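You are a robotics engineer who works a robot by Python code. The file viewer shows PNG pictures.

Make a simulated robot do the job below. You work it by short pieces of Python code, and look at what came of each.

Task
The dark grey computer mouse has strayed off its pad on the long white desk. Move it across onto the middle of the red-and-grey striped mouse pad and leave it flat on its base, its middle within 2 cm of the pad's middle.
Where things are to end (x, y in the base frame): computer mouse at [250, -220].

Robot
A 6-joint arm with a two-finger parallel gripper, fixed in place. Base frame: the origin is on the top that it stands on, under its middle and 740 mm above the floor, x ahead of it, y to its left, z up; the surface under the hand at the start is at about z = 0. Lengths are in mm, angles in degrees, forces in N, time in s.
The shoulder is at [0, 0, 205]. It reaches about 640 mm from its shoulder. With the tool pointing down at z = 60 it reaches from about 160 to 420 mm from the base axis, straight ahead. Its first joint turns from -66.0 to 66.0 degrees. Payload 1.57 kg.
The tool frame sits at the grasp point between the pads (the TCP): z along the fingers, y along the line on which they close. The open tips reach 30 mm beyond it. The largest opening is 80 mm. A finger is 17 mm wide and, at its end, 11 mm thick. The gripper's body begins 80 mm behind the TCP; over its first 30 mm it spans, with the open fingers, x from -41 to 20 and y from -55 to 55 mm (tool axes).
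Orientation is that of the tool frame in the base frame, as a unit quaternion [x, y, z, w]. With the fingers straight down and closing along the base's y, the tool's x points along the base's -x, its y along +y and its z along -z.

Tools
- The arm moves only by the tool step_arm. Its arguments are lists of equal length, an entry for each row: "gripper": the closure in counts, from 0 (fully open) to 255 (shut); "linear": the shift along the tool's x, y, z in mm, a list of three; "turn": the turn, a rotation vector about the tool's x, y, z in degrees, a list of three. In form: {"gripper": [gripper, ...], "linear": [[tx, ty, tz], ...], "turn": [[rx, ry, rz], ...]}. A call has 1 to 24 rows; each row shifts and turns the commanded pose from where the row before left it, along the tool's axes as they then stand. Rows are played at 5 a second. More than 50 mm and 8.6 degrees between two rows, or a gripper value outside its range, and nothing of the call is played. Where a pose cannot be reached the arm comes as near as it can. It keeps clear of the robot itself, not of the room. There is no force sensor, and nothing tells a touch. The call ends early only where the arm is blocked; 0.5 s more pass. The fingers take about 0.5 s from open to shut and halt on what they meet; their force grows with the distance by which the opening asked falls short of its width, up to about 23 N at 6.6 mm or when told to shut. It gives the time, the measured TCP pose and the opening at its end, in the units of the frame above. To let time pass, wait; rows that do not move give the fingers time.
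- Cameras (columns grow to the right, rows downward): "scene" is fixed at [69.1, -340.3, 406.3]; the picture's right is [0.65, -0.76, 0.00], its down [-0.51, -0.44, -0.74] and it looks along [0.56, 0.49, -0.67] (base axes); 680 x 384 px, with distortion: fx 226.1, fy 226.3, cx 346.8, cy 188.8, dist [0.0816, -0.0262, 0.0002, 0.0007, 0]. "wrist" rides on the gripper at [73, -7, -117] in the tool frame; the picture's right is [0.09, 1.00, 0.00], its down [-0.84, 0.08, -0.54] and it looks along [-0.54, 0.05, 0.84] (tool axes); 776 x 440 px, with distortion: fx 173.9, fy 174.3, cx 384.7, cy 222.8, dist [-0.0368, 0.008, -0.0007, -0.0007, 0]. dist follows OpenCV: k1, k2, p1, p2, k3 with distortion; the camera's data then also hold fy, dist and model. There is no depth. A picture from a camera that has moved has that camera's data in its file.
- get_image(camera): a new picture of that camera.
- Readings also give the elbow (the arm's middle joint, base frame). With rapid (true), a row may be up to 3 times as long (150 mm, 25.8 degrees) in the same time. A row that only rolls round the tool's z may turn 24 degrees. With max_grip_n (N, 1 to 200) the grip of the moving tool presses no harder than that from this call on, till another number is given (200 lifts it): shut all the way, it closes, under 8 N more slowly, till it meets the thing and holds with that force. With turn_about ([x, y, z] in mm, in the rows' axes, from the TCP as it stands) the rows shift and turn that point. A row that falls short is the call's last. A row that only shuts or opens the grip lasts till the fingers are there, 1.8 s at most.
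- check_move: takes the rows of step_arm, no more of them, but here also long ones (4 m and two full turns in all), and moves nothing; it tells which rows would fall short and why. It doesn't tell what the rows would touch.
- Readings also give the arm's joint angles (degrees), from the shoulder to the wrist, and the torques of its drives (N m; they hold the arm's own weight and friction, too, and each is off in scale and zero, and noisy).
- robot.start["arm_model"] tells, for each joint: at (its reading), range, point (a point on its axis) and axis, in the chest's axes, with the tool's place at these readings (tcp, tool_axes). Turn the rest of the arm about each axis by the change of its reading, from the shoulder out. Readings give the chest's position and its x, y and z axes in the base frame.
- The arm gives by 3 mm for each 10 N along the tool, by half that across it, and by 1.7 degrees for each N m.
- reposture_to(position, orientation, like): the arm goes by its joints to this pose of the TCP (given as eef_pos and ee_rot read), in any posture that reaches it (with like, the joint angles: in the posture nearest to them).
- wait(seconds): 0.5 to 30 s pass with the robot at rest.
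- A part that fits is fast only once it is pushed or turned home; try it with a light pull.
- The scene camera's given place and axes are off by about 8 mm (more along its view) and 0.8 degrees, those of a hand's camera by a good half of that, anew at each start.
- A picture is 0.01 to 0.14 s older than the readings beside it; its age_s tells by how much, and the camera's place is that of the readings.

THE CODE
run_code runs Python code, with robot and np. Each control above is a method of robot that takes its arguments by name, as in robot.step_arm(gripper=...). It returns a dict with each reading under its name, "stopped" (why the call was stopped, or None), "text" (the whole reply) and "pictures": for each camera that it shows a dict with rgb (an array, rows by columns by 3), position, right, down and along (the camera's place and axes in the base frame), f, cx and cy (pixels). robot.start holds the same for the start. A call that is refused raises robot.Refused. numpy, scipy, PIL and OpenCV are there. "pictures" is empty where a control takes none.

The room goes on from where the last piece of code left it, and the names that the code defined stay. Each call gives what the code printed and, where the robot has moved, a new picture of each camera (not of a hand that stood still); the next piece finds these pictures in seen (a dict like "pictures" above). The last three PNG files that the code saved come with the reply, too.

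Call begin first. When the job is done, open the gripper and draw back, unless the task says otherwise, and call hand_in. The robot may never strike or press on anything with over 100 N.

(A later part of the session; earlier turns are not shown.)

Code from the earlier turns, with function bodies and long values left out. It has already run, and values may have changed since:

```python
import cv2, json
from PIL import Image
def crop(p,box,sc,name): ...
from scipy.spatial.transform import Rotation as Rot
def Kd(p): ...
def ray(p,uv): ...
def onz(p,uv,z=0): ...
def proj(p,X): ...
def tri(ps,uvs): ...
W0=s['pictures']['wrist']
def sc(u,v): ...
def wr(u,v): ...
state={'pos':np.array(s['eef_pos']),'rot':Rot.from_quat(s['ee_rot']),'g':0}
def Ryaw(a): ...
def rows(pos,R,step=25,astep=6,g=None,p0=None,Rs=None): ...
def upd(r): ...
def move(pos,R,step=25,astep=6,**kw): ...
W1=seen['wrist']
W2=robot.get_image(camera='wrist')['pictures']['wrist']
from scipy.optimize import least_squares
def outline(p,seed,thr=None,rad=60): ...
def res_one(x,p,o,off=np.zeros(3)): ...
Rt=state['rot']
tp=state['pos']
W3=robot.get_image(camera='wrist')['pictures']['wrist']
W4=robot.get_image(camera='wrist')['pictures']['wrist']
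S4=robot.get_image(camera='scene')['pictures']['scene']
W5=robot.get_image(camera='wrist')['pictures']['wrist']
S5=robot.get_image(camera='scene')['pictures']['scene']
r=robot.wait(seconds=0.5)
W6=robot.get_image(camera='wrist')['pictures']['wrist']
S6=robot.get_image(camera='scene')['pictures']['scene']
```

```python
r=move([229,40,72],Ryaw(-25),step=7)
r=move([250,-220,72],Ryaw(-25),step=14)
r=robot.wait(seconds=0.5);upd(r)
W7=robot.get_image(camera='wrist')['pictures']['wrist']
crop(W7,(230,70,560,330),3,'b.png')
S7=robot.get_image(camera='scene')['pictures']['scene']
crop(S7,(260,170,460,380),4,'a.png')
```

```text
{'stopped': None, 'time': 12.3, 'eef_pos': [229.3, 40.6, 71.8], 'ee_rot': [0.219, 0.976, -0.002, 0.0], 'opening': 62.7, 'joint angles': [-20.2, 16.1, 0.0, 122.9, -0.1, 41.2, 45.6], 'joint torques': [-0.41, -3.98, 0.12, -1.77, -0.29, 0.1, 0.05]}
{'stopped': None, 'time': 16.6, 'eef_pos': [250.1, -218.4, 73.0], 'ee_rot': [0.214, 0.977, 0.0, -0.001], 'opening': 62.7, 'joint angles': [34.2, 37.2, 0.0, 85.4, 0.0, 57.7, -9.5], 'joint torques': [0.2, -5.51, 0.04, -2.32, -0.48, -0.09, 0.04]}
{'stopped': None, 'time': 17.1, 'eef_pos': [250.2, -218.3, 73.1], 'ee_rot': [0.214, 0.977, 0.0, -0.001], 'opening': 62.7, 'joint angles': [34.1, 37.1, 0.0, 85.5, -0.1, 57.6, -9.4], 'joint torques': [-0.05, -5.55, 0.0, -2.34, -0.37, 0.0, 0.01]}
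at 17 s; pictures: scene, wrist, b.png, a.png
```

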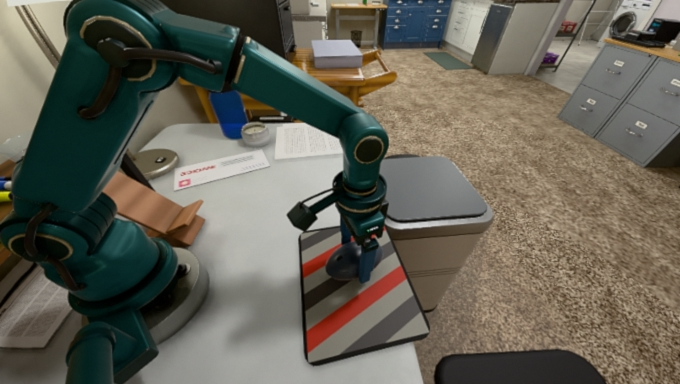

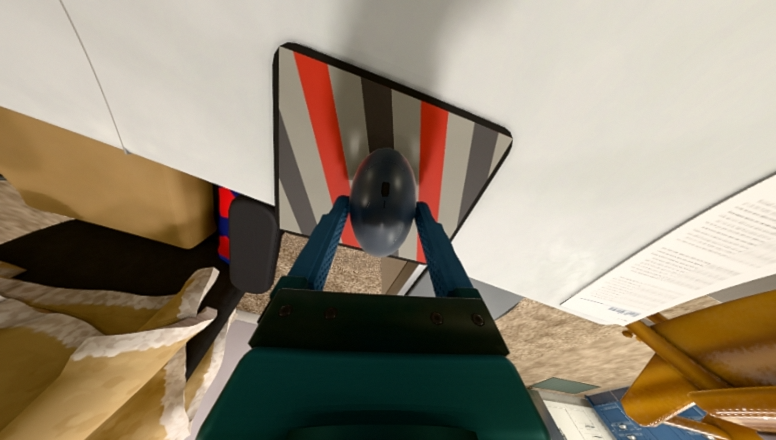

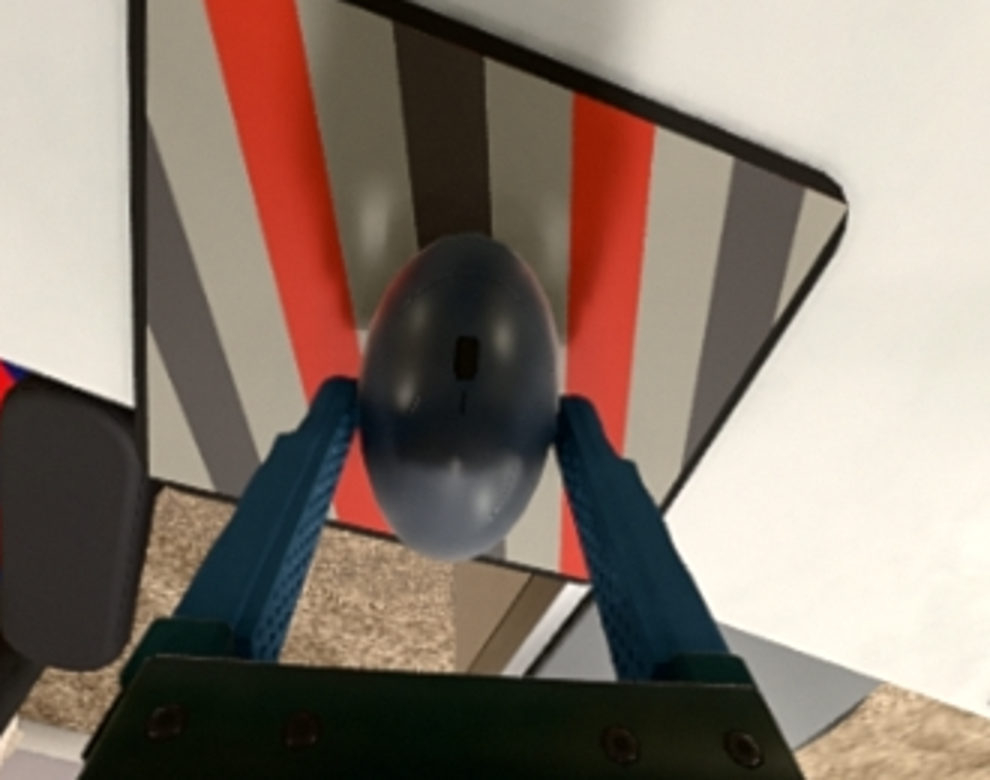

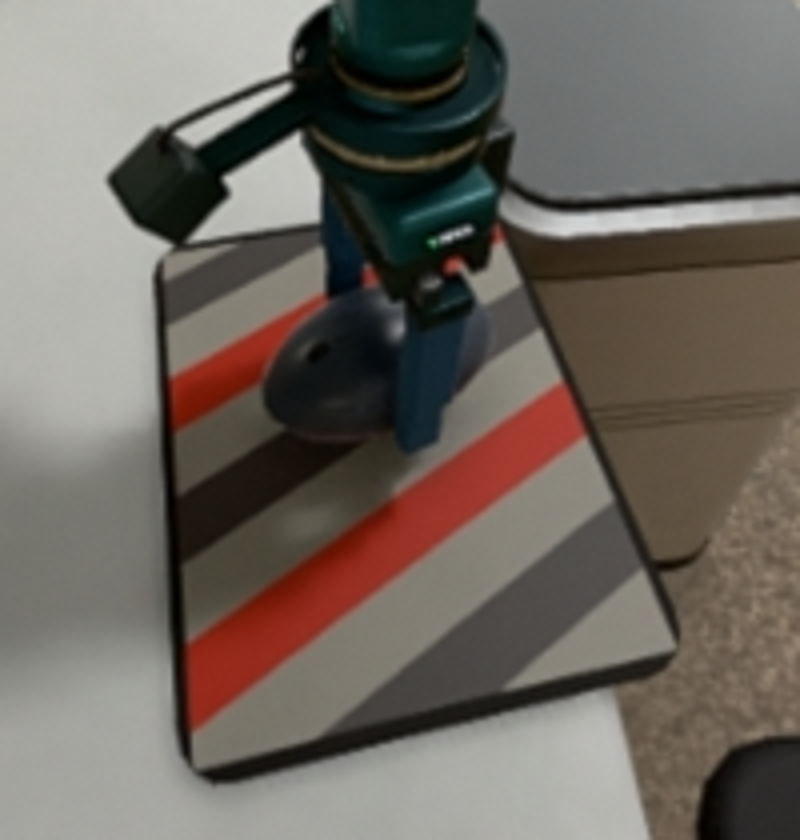

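```python
views={'W0':W0,'W1':W1,'W2':W2,'W3':W3,'W4':W4,'W6':W6,'W7':W7}
g0=onz(W0,[wr(236,117),wr(294,170),wr(453,307),wr(499,348)],4)
print(g0)
def redpoly(p,cen):
    im=cv2.resize(p['rgb'].astype(np.float32),None,fx=4,fy=4,interpolation=cv2.INTER_CUBIC)
    d=im[...,0]-im[...,1]
    m=((d>60)&(im[...,0]>2*im[...,1])).astype(np.uint8)
    n,l=cv2.connectedComponents(m);k=l[int(cen[1]*4),int(cen[0]*4)]
    if k==0: return None
    c=max(cv2.findContours((l==k).astype(np.uint8),cv2.RETR_EXTERNAL,cv2.CHAIN_APPROX_NONE)[0],key=len)[:,0,:]
    return (c+.5)/4-.5
tiles=[]
for n,p in views.items():
    uv=proj(p,g0);row=[]
    print(n,np.round(uv).astype(int).tolist())
    for u,v in np.round(uv).astype(int):
        t=cv2.resize(p['rgb'][v-10:v+10,u-10:u+10],None,fx=8,fy=8,interpolation=cv2.INTER_CUBIC)
        row.append(t)
    tiles.append(np.vstack(row))
Image.fromarray(np.hstack(tiles)).save('a.png')
```

```text
[[ 117.1 -247.7    4. ]
 [ 134.4 -225.5    4. ]
 [ 184.1 -157.     4. ]
 [ 200.6 -135.     4. ]]
W0 [[279, 79], [293, 92], [333, 126], [344, 136]]
W1 [[189, 140], [209, 148], [265, 167], [283, 173]]
W2 [[131, 151], [159, 161], [234, 185], [256, 192]]
W3 [[95, 183], [129, 191], [213, 210], [238, 216]]
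W4 [[59, 195], [100, 203], [196, 223], [224, 229]]
W6 [[87, 188], [122, 196], [208, 215], [234, 221]]
W7 [[297, 49], [332, 63], [427, 98], [455, 110]]
at 17 s; pictures: a.png
```

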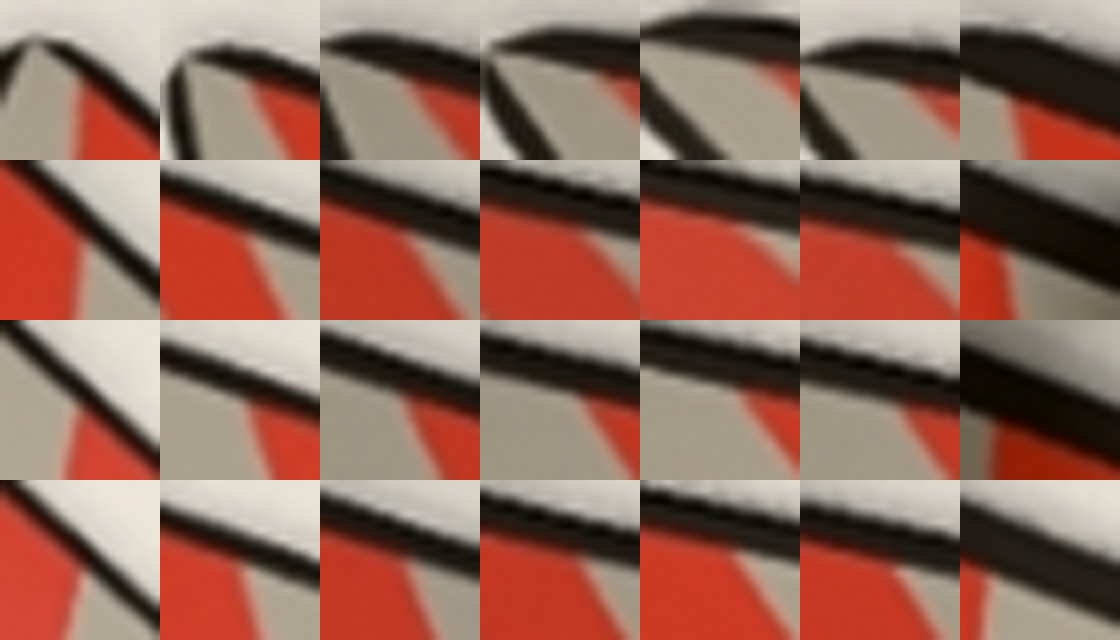

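```python
T=[[(82,76),(85,78),(82,75),(113,74),(110,62),(102,85),(48,93)],
[(83,76),(85,72),(82,70),(100,70),(95,65),(92,83),(43,86)],
[(80,82),(85,79),(82,74),(98,74),(95,69),(95,83),(36,103)],
[(84,88),(80,84),(82,78),(97,75),(90,69),(88,83),(28,93)]]
obs=[]
for j,(n,p) in enumerate(views.items()):
    uv=np.round(proj(p,g0))
    for i in range(4): obs.append((p,i,uv[i]-10+np.array(T[i][j])/8-.5))
for p,uv in [(W0,wr(1003,650)),(W1,(478,205)),(W2,(497,227)),(W3,(517,235)),(W4,(528,245)),(W6,(521,238))]: obs.append((p,4,np.array(uv)))
def corr(p,x):
    M=np.stack([p['right'],p['down'],p['along']],1);M2=M@Rot.from_rotvec(np.radians(x[3:6])).as_matrix()
    q=dict(p);q.update(position=p['position']+M@x[:3],right=M2[:,0],down=M2[:,1],along=M2[:,2]);return q
tips=[([0,-40,30],(339.6,202.6)),([0,40,30],(423.4,209))]
def res(x):
    X=x[6:].reshape(-1,3);o=[(proj(corr(p,x),X[i])[0]-uv)/.6 for p,i,uv in obs]
    o+=[(proj(corr(W2,x),tp+Rt.apply(a))[0]-uv)/1. for a,uv in tips]
    o+=[x[:3]/3,x[3:6]/.4,[(X[4,2]-.7)/1]]
    return np.concatenate(o)
f=least_squares(res,np.r_[np.zeros(6),g0.ravel(),348,184,0]);cx=f.x[:6]
print(np.round(cx,2).tolist());print(f.x[6:].reshape(-1,3),np.std(f.fun))
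zp=f.x[6:].reshape(-1,3)[:4,2].mean()
c=onz(corr(W7,cx),[(279,46.5),(511.8,138),(279.5,228.5)],zp);print(c,(c[1]+c[2])/2)
c=onz(corr(W0,cx),[wr(610,450),wr(213,92),wr(68,428)],zp);print(c,(c[0]+c[2])/2)
```

```text
[2.59, -3.2, -4.55, -0.24, -0.18, 0.03]
[[ 111.6 -248.7    2.4]
 [ 128.7 -226.4    2.4]
 [ 180.2 -158.3    1.4]
 [ 197.2 -136.1    1.3]
 [ 344.6  185.6    0.1]] 0.8740156735416001
[[ 105.8 -258.     1.9]
 [ 241.1  -78.3    1.9]
 [ 255.5 -372.3    1.9]] [ 248.3 -225.3    1.9]
[[ 243.2  -75.7    1.9]
 [ 104.7 -256.6    1.9]
 [ 255.8 -372.4    1.9]] [ 249.5 -224.1    1.9]
at 17 s; pictures: none, as the robot has not moved
```

```python
r=move([250,-221.5,50],Ryaw(-25),step=6)
r=move([250,-221.5,40],Ryaw(-25),step=3)
W8=robot.get_image(camera='wrist')['pictures']['wrist']
crop(W8,(310,120,470,280),6,'b.png')
S8=robot.get_image(camera='scene')['pictures']['scene']
crop(S8,(300,220,410,320),8,'a.png')
```

```text
{'stopped': None, 'time': 18.3, 'eef_pos': [251.5, -222.7, 49.7], 'ee_rot': [0.214, 0.977, 0.0, -0.001], 'opening': 62.7, 'joint angles': [34.6, 40.7, 0.0, 86.4, -0.1, 53.1, -9.8], 'joint torques': [0.07, -5.24, -0.04, -2.35, -0.38, -0.08, -0.02]}
{'stopped': None, 'time': 19.5, 'eef_pos': [249.1, -220.6, 39.9], 'ee_rot': [0.218, 0.976, -0.002, 0.001], 'opening': 62.7, 'joint angles': [34.6, 41.0, 0.0, 89.0, -0.2, 49.7, -9.2], 'joint torques': [-0.12, -5.36, -0.01, -2.16, -0.36, -0.09, 0.04]}
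at 20 s; pictures: scene, wrist, b.png, a.png
```

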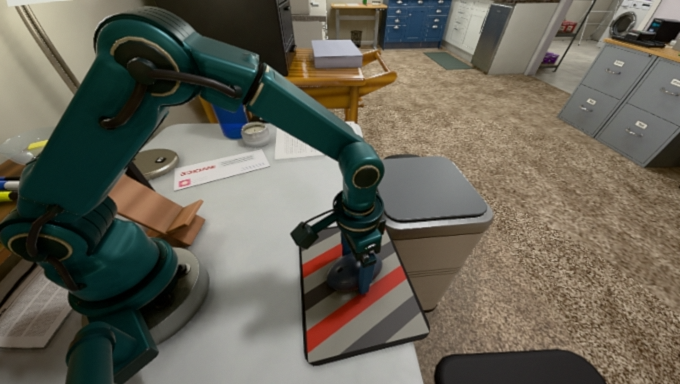

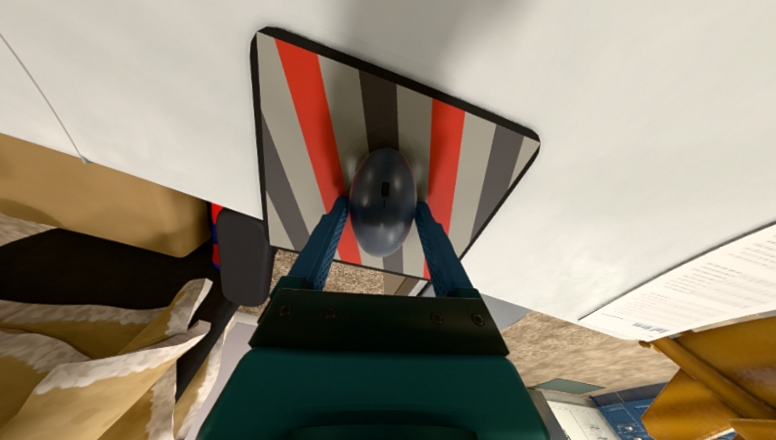

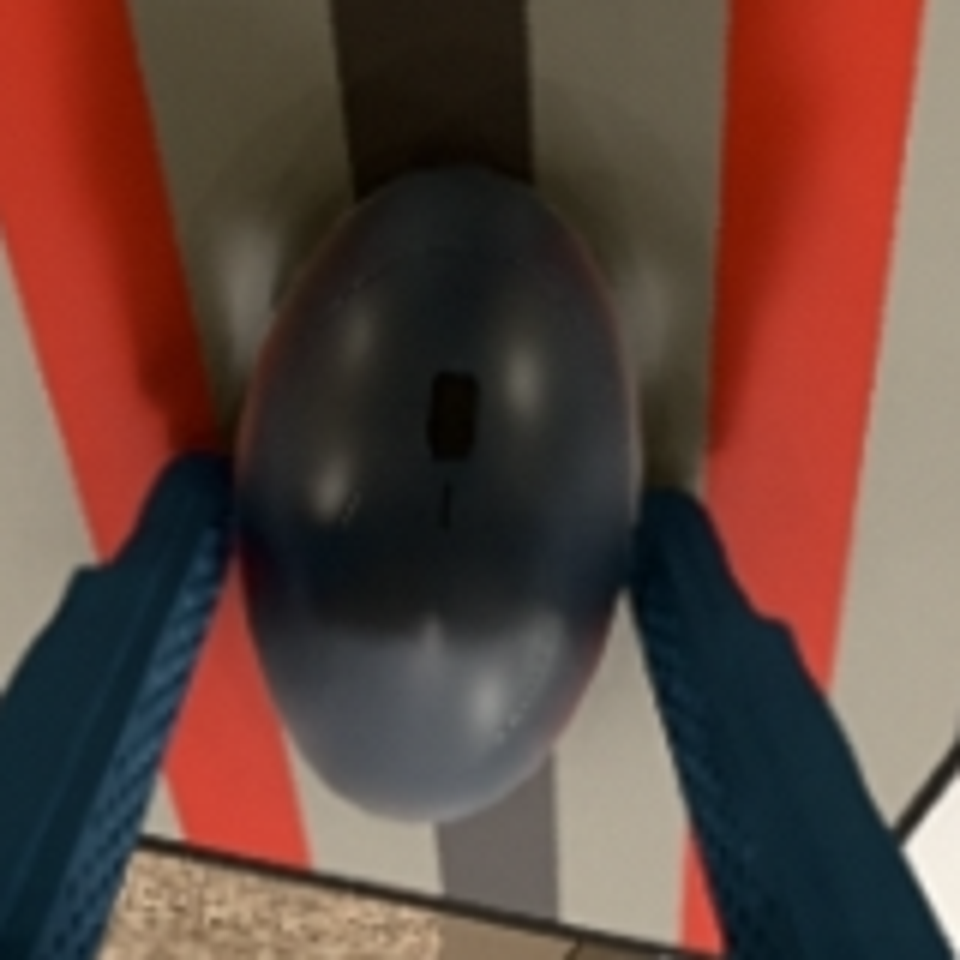

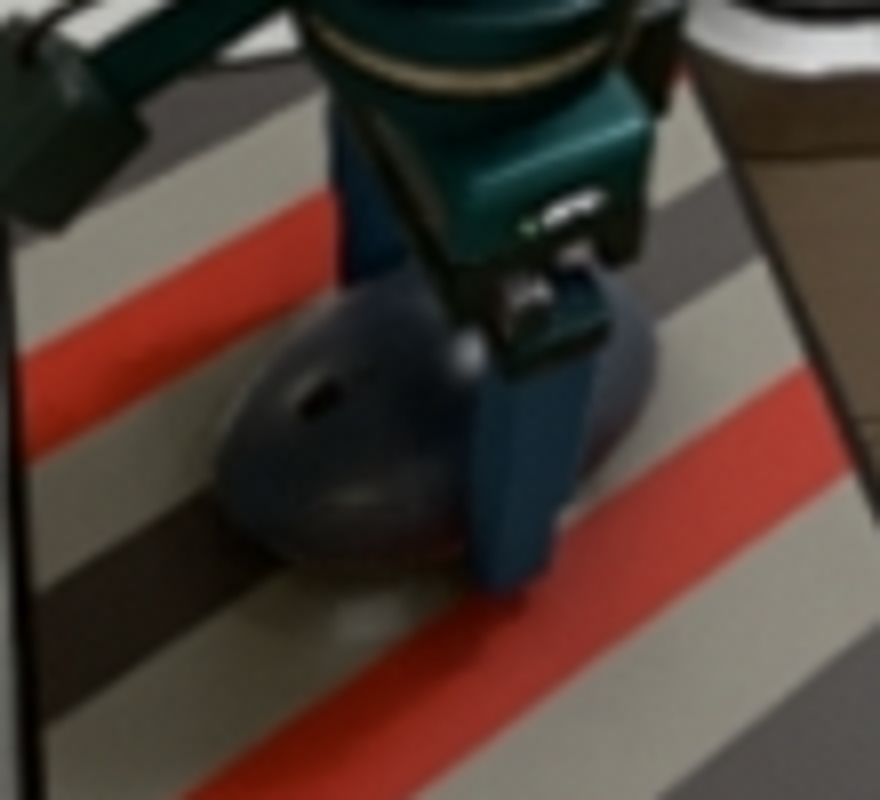

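```python
for k in range(3):
    r=robot.step_arm(gripper=[255]*2,linear=[[0,0,.8]]*2,turn=[[0,0,0]]*2);upd(r)
W9=robot.get_image(camera='wrist')['pictures']['wrist']
crop(W9,(310,120,470,280),6,'b.png')
S9=robot.get_image(camera='scene')['pictures']['scene']
crop(S9,(300,220,410,320),8,'a.png')
```

```text
{'stopped': None, 'time': 20.2, 'eef_pos': [249.8, -222.7, 38.4], 'ee_rot': [0.218, 0.976, -0.002, 0.001], 'opening': 62.7, 'joint angles': [34.6, 41.3, 0.0, 89.1, -0.2, 49.4, -9.2], 'joint torques': [0.07, -5.11, 0.02, -2.16, -0.36, -0.12, 0.0]}
{'stopped': None, 'time': 20.7, 'eef_pos': [249.2, -221.5, 36.5], 'ee_rot': [0.218, 0.976, -0.002, 0.001], 'opening': 62.7, 'joint angles': [34.6, 41.5, 0.0, 89.2, -0.2, 49.0, -9.2], 'joint torques': [0.02, -5.06, 0.02, -2.25, -0.35, -0.09, 0.01]}
{'stopped': None, 'time': 21.4, 'eef_pos': [250.9, -220.9, 37.0], 'ee_rot': [0.218, 0.976, -0.002, 0.002], 'opening': 62.7, 'joint angles': [34.4, 41.7, 0.0, 89.1, -0.2, 48.8, -9.1], 'joint torques': [0.45, -4.56, 0.0, -2.28, -0.19, 0.0, -0.06]}
at 21 s; pictures: scene, wrist, b.png, a.png
```

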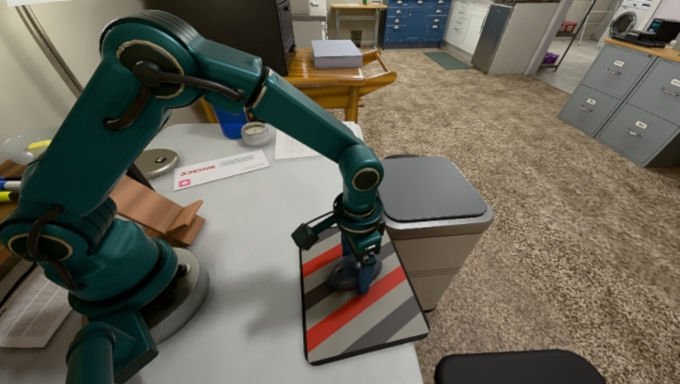

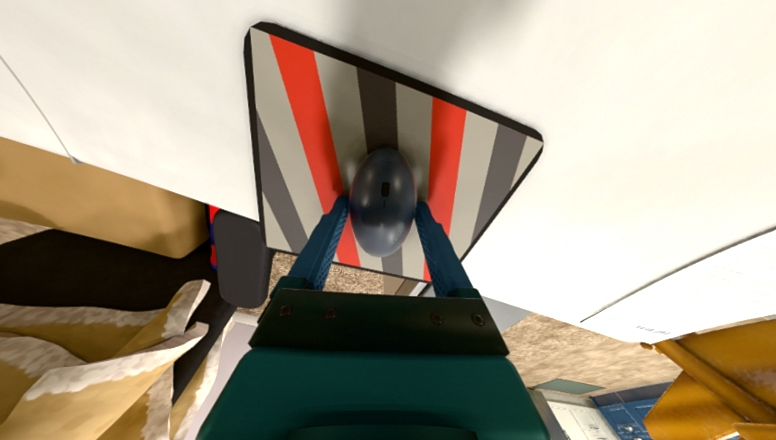

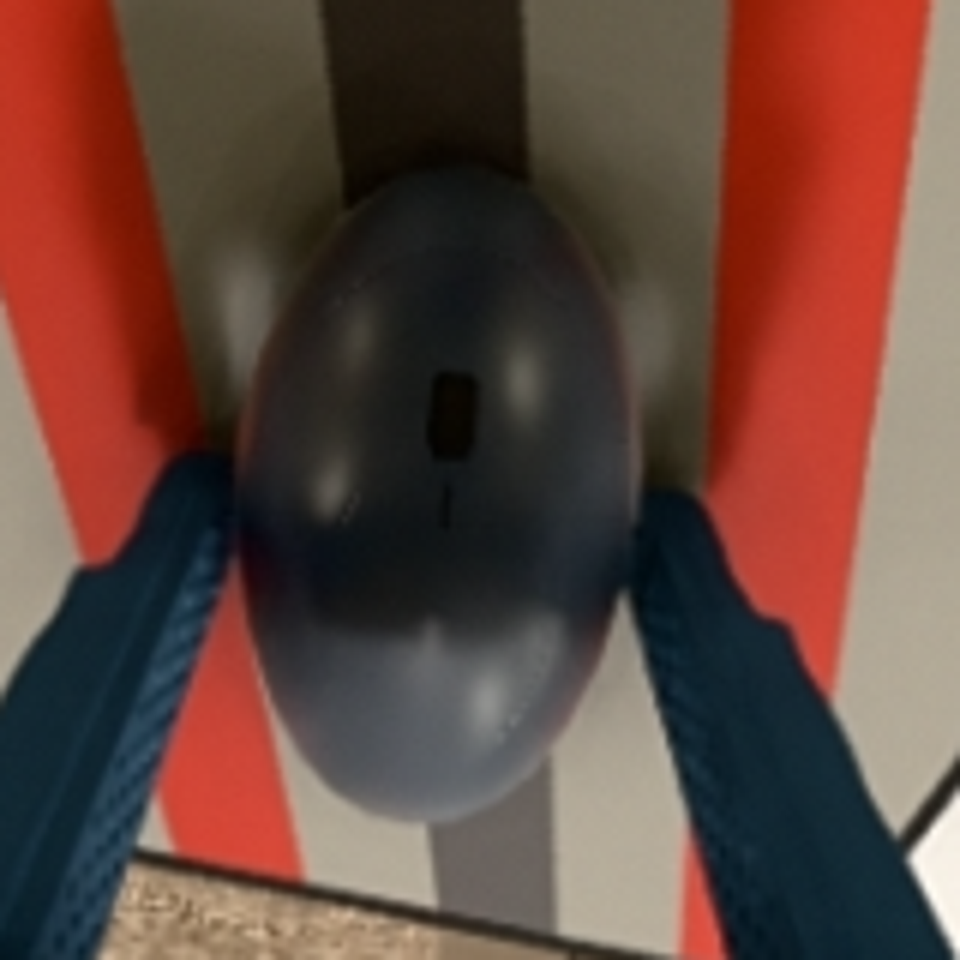

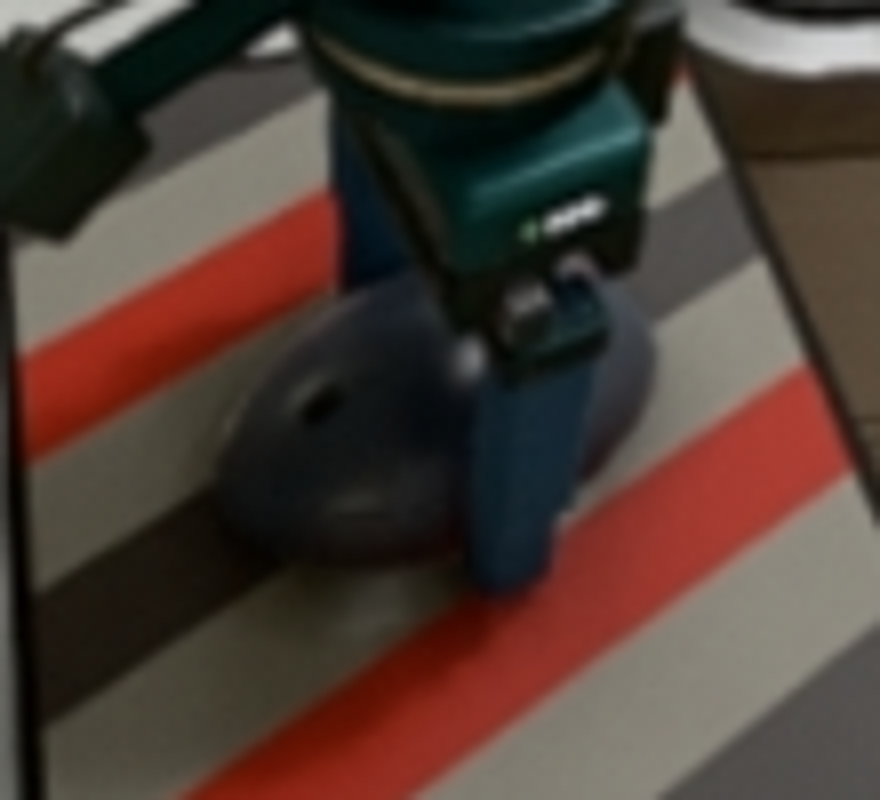

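```python
r=robot.step_arm(gripper=[255]*2,linear=[[0,0,.7]]*2,turn=[[0,0,0]]*2);upd(r)
r=robot.wait(seconds=0.5);upd(r)
```

```text
{'stopped': None, 'time': 22.2, 'eef_pos': [250.8, -221.0, 36.8], 'ee_rot': [0.218, 0.976, 0.0, 0.001], 'opening': 62.7, 'joint angles': [34.6, 41.9, 0.0, 88.9, 0.2, 49.0, -9.5], 'joint torques': [0.2, -3.48, 0.01, -1.74, -0.1, -0.09, -0.03]}
{'stopped': None, 'time': 22.7, 'eef_pos': [250.9, -221.0, 36.8], 'ee_rot': [0.218, 0.976, 0.0, 0.001], 'opening': 62.7, 'joint angles': [34.7, 41.9, 0.0, 88.9, 0.2, 49.0, -9.6], 'joint torques': [-0.14, -3.89, 0.02, -1.48, -0.22, -0.17, 0.01]}
at 23 s; pictures: scene, wrist
```

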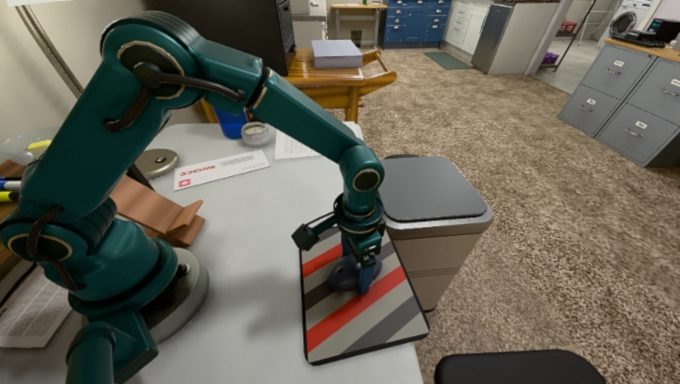

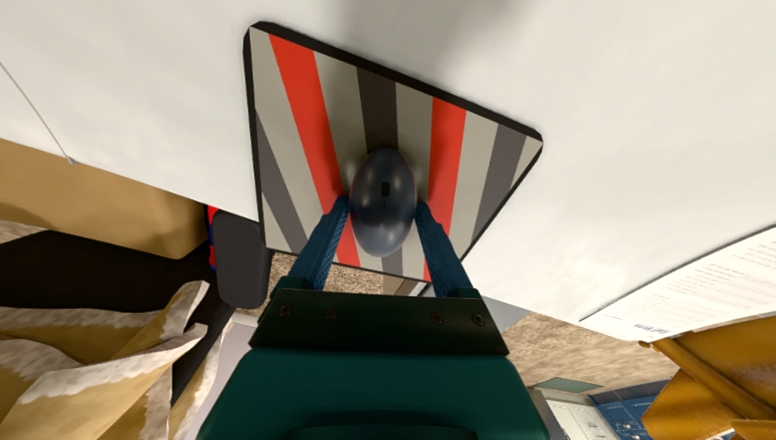

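```python
r=robot.step_arm(gripper=[255]*2,linear=[[0,0,-1.0]]*2,turn=[[0,0,0]]*2);upd(r)
state['g']=0
r=robot.step_arm(gripper=[50,30,10,0,0],linear=[[0,0,0]]*5,turn=[[0,0,0]]*5);upd(r)
assert r['opening']>77
r=move(state['pos']+[0,0,45],state['rot'],step=8)
r=move(state['pos']+[0,0,70],state['rot'],step=18)
```

```text
{'stopped': None, 'time': 23.2, 'eef_pos': [250.9, -221.0, 36.9], 'ee_rot': [0.218, 0.976, -0.001, 0.001], 'opening': 62.7, 'joint angles': [34.6, 41.9, 0.0, 88.9, 0.1, 49.0, -9.4], 'joint torques': [-0.31, -5.48, -0.05, -1.74, -0.49, -0.08, 0.04]}
{'stopped': None, 'time': 24.9, 'eef_pos': [250.9, -221.0, 36.8], 'ee_rot': [0.218, 0.976, -0.001, 0.001], 'opening': 79.4, 'joint angles': [34.6, 41.9, 0.0, 88.9, 0.1, 49.0, -9.4], 'joint torques': [0.02, -5.21, 0.04, -2.09, -0.33, 0.0, 0.0]}
{'stopped': None, 'time': 26.6, 'eef_pos': [249.0, -221.2, 80.0], 'ee_rot': [0.218, 0.976, -0.001, 0.001], 'opening': 79.4, 'joint angles': [34.7, 36.1, 0.0, 85.1, 0.1, 58.6, -9.5], 'joint torques': [0.16, -5.43, 0.0, -2.59, -0.36, 0.1, -0.02]}
{'stopped': None, 'time': 27.8, 'eef_pos': [249.7, -223.1, 151.6], 'ee_rot': [0.218, 0.976, -0.001, 0.002], 'opening': 79.4, 'joint angles': [34.8, 31.1, 0.0, 72.2, 0.0, 76.4, -9.5], 'joint torques': [0.02, -4.53, 0.01, -2.71, -0.42, 0.09, 0.0]}
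at 28 s; pictures: scene, wrist
```

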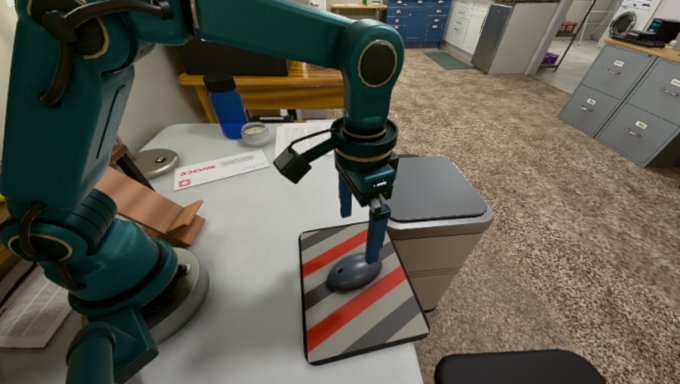

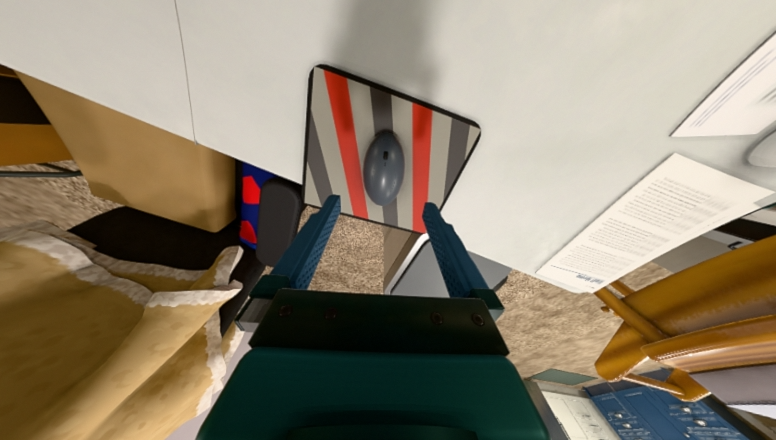

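```python
WA=seen['wrist']
r=move([240,-190,230],Ryaw(-15),step=20)
r=move([222,-52,272],Ryaw(0),step=25)
r=robot.wait(seconds=1)
WB=robot.get_image(camera='wrist')['pictures']['wrist'];SB=robot.get_image(camera='scene')['pictures']['scene']
p=corr(WA,cx)
c=onz(p,[(480.5,128),(303.5,203.5)],4);print('pad middle',c.mean(0))
ends=onz(p,[(386,129.5),(383,205.5)],14);print('mouse ends',ends,ends.mean(0))
def draw(p,box,sc_,name):
    im=np.array(Image.fromarray(p['rgb']).crop(box).resize(((box[2]-box[0])*sc_,(box[3]-box[1])*sc_),Image.BICUBIC))
    t=np.linspace(0,2*np.pi,60);ring=np.c_[250+20*np.cos(t),-220+20*np.sin(t),np.full(60,14)]
    uv=(proj(p,ring)-box[:2]+.5)*sc_
    cv2.polylines(im,[uv.astype(np.int32)],True,(0,255,0),1);Image.fromarray(im).save(name)
draw(p,(290,55,495,245),4,'b.png')
crop(SB,(280,205,445,375),5,'a.png')
print('wheel',tri([p,corr(W0,cx)],[(385.7,155),(0,0)]) if False else onz(p,[(385.7,155)],35))
```

```text
{'stopped': None, 'time': 29.4, 'eef_pos': [239.4, -189.5, 229.2], 'ee_rot': [0.132, 0.991, 0.0, 0.001], 'opening': 79.4, 'joint angles': [30.5, 23.2, 0.0, 62.2, 0.0, 94.6, -15.4], 'joint torques': [0.37, -4.75, -0.01, -2.35, -0.39, -0.08, -0.03]}
{'stopped': None, 'time': 31.1, 'eef_pos': [221.1, -51.8, 270.9], 'ee_rot': [-0.001, 1.0, 0.002, -0.003], 'opening': 79.4, 'joint angles': [3.1, 3.9, 0.0, 76.4, 0.1, 100.0, -3.1], 'joint torques': [-0.42, -3.33, -0.02, -2.26, -0.33, -0.07, 0.05]}
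pad middle [ 248.4 -225.6    4. ]
mouse ends [[ 198.1 -200.8   14. ]
 [ 302.  -243.5   14. ]] [ 250.  -222.2   14. ]
wheel [[ 224.1 -210.6   35. ]]
at 32 s; pictures: scene, wrist, b.png, a.png
```

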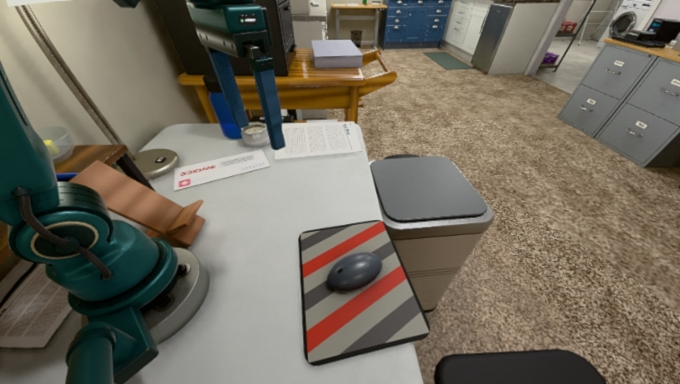

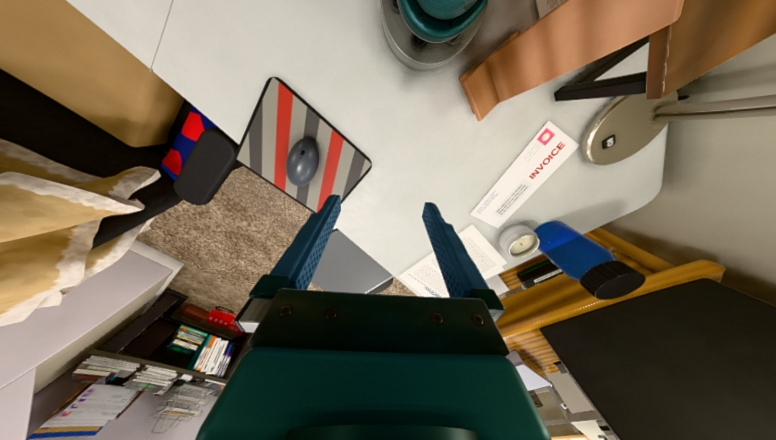

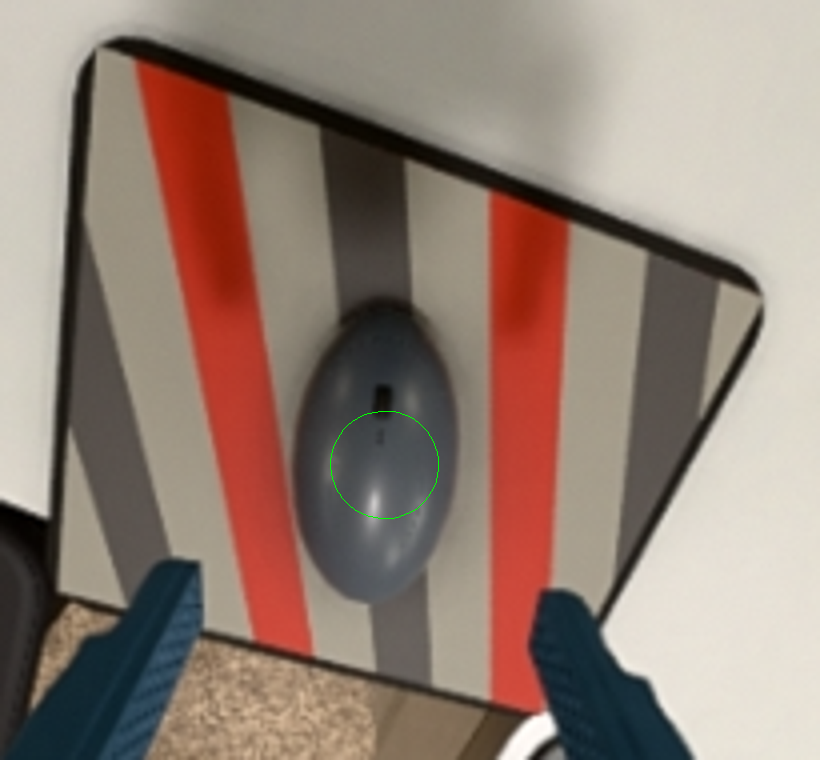

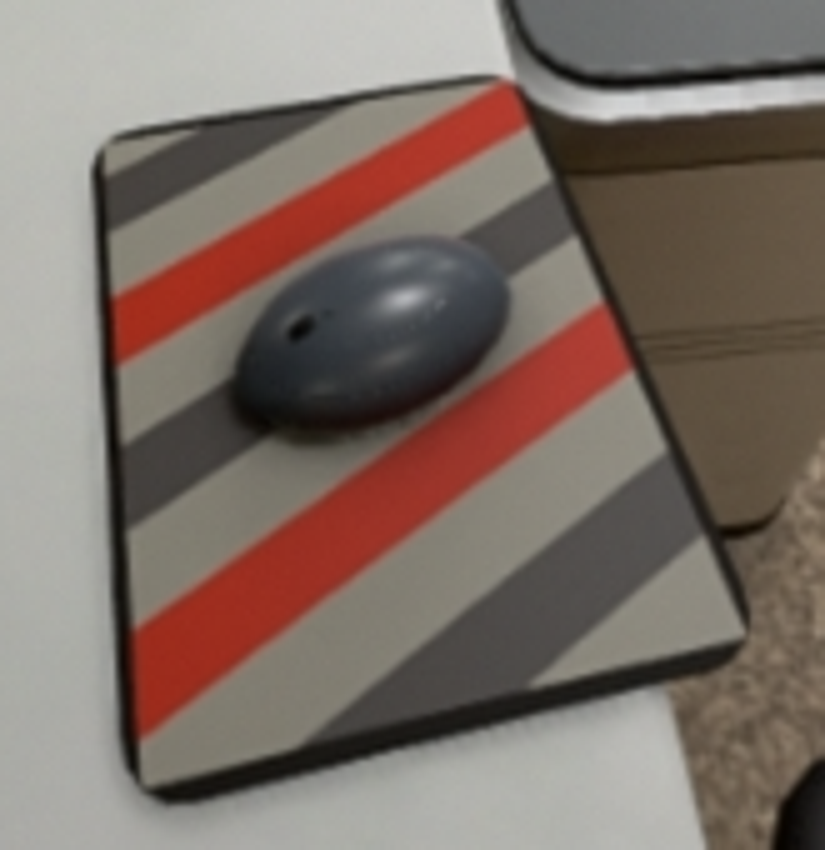

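Request:
hand_in()

```text
Handed in.
```

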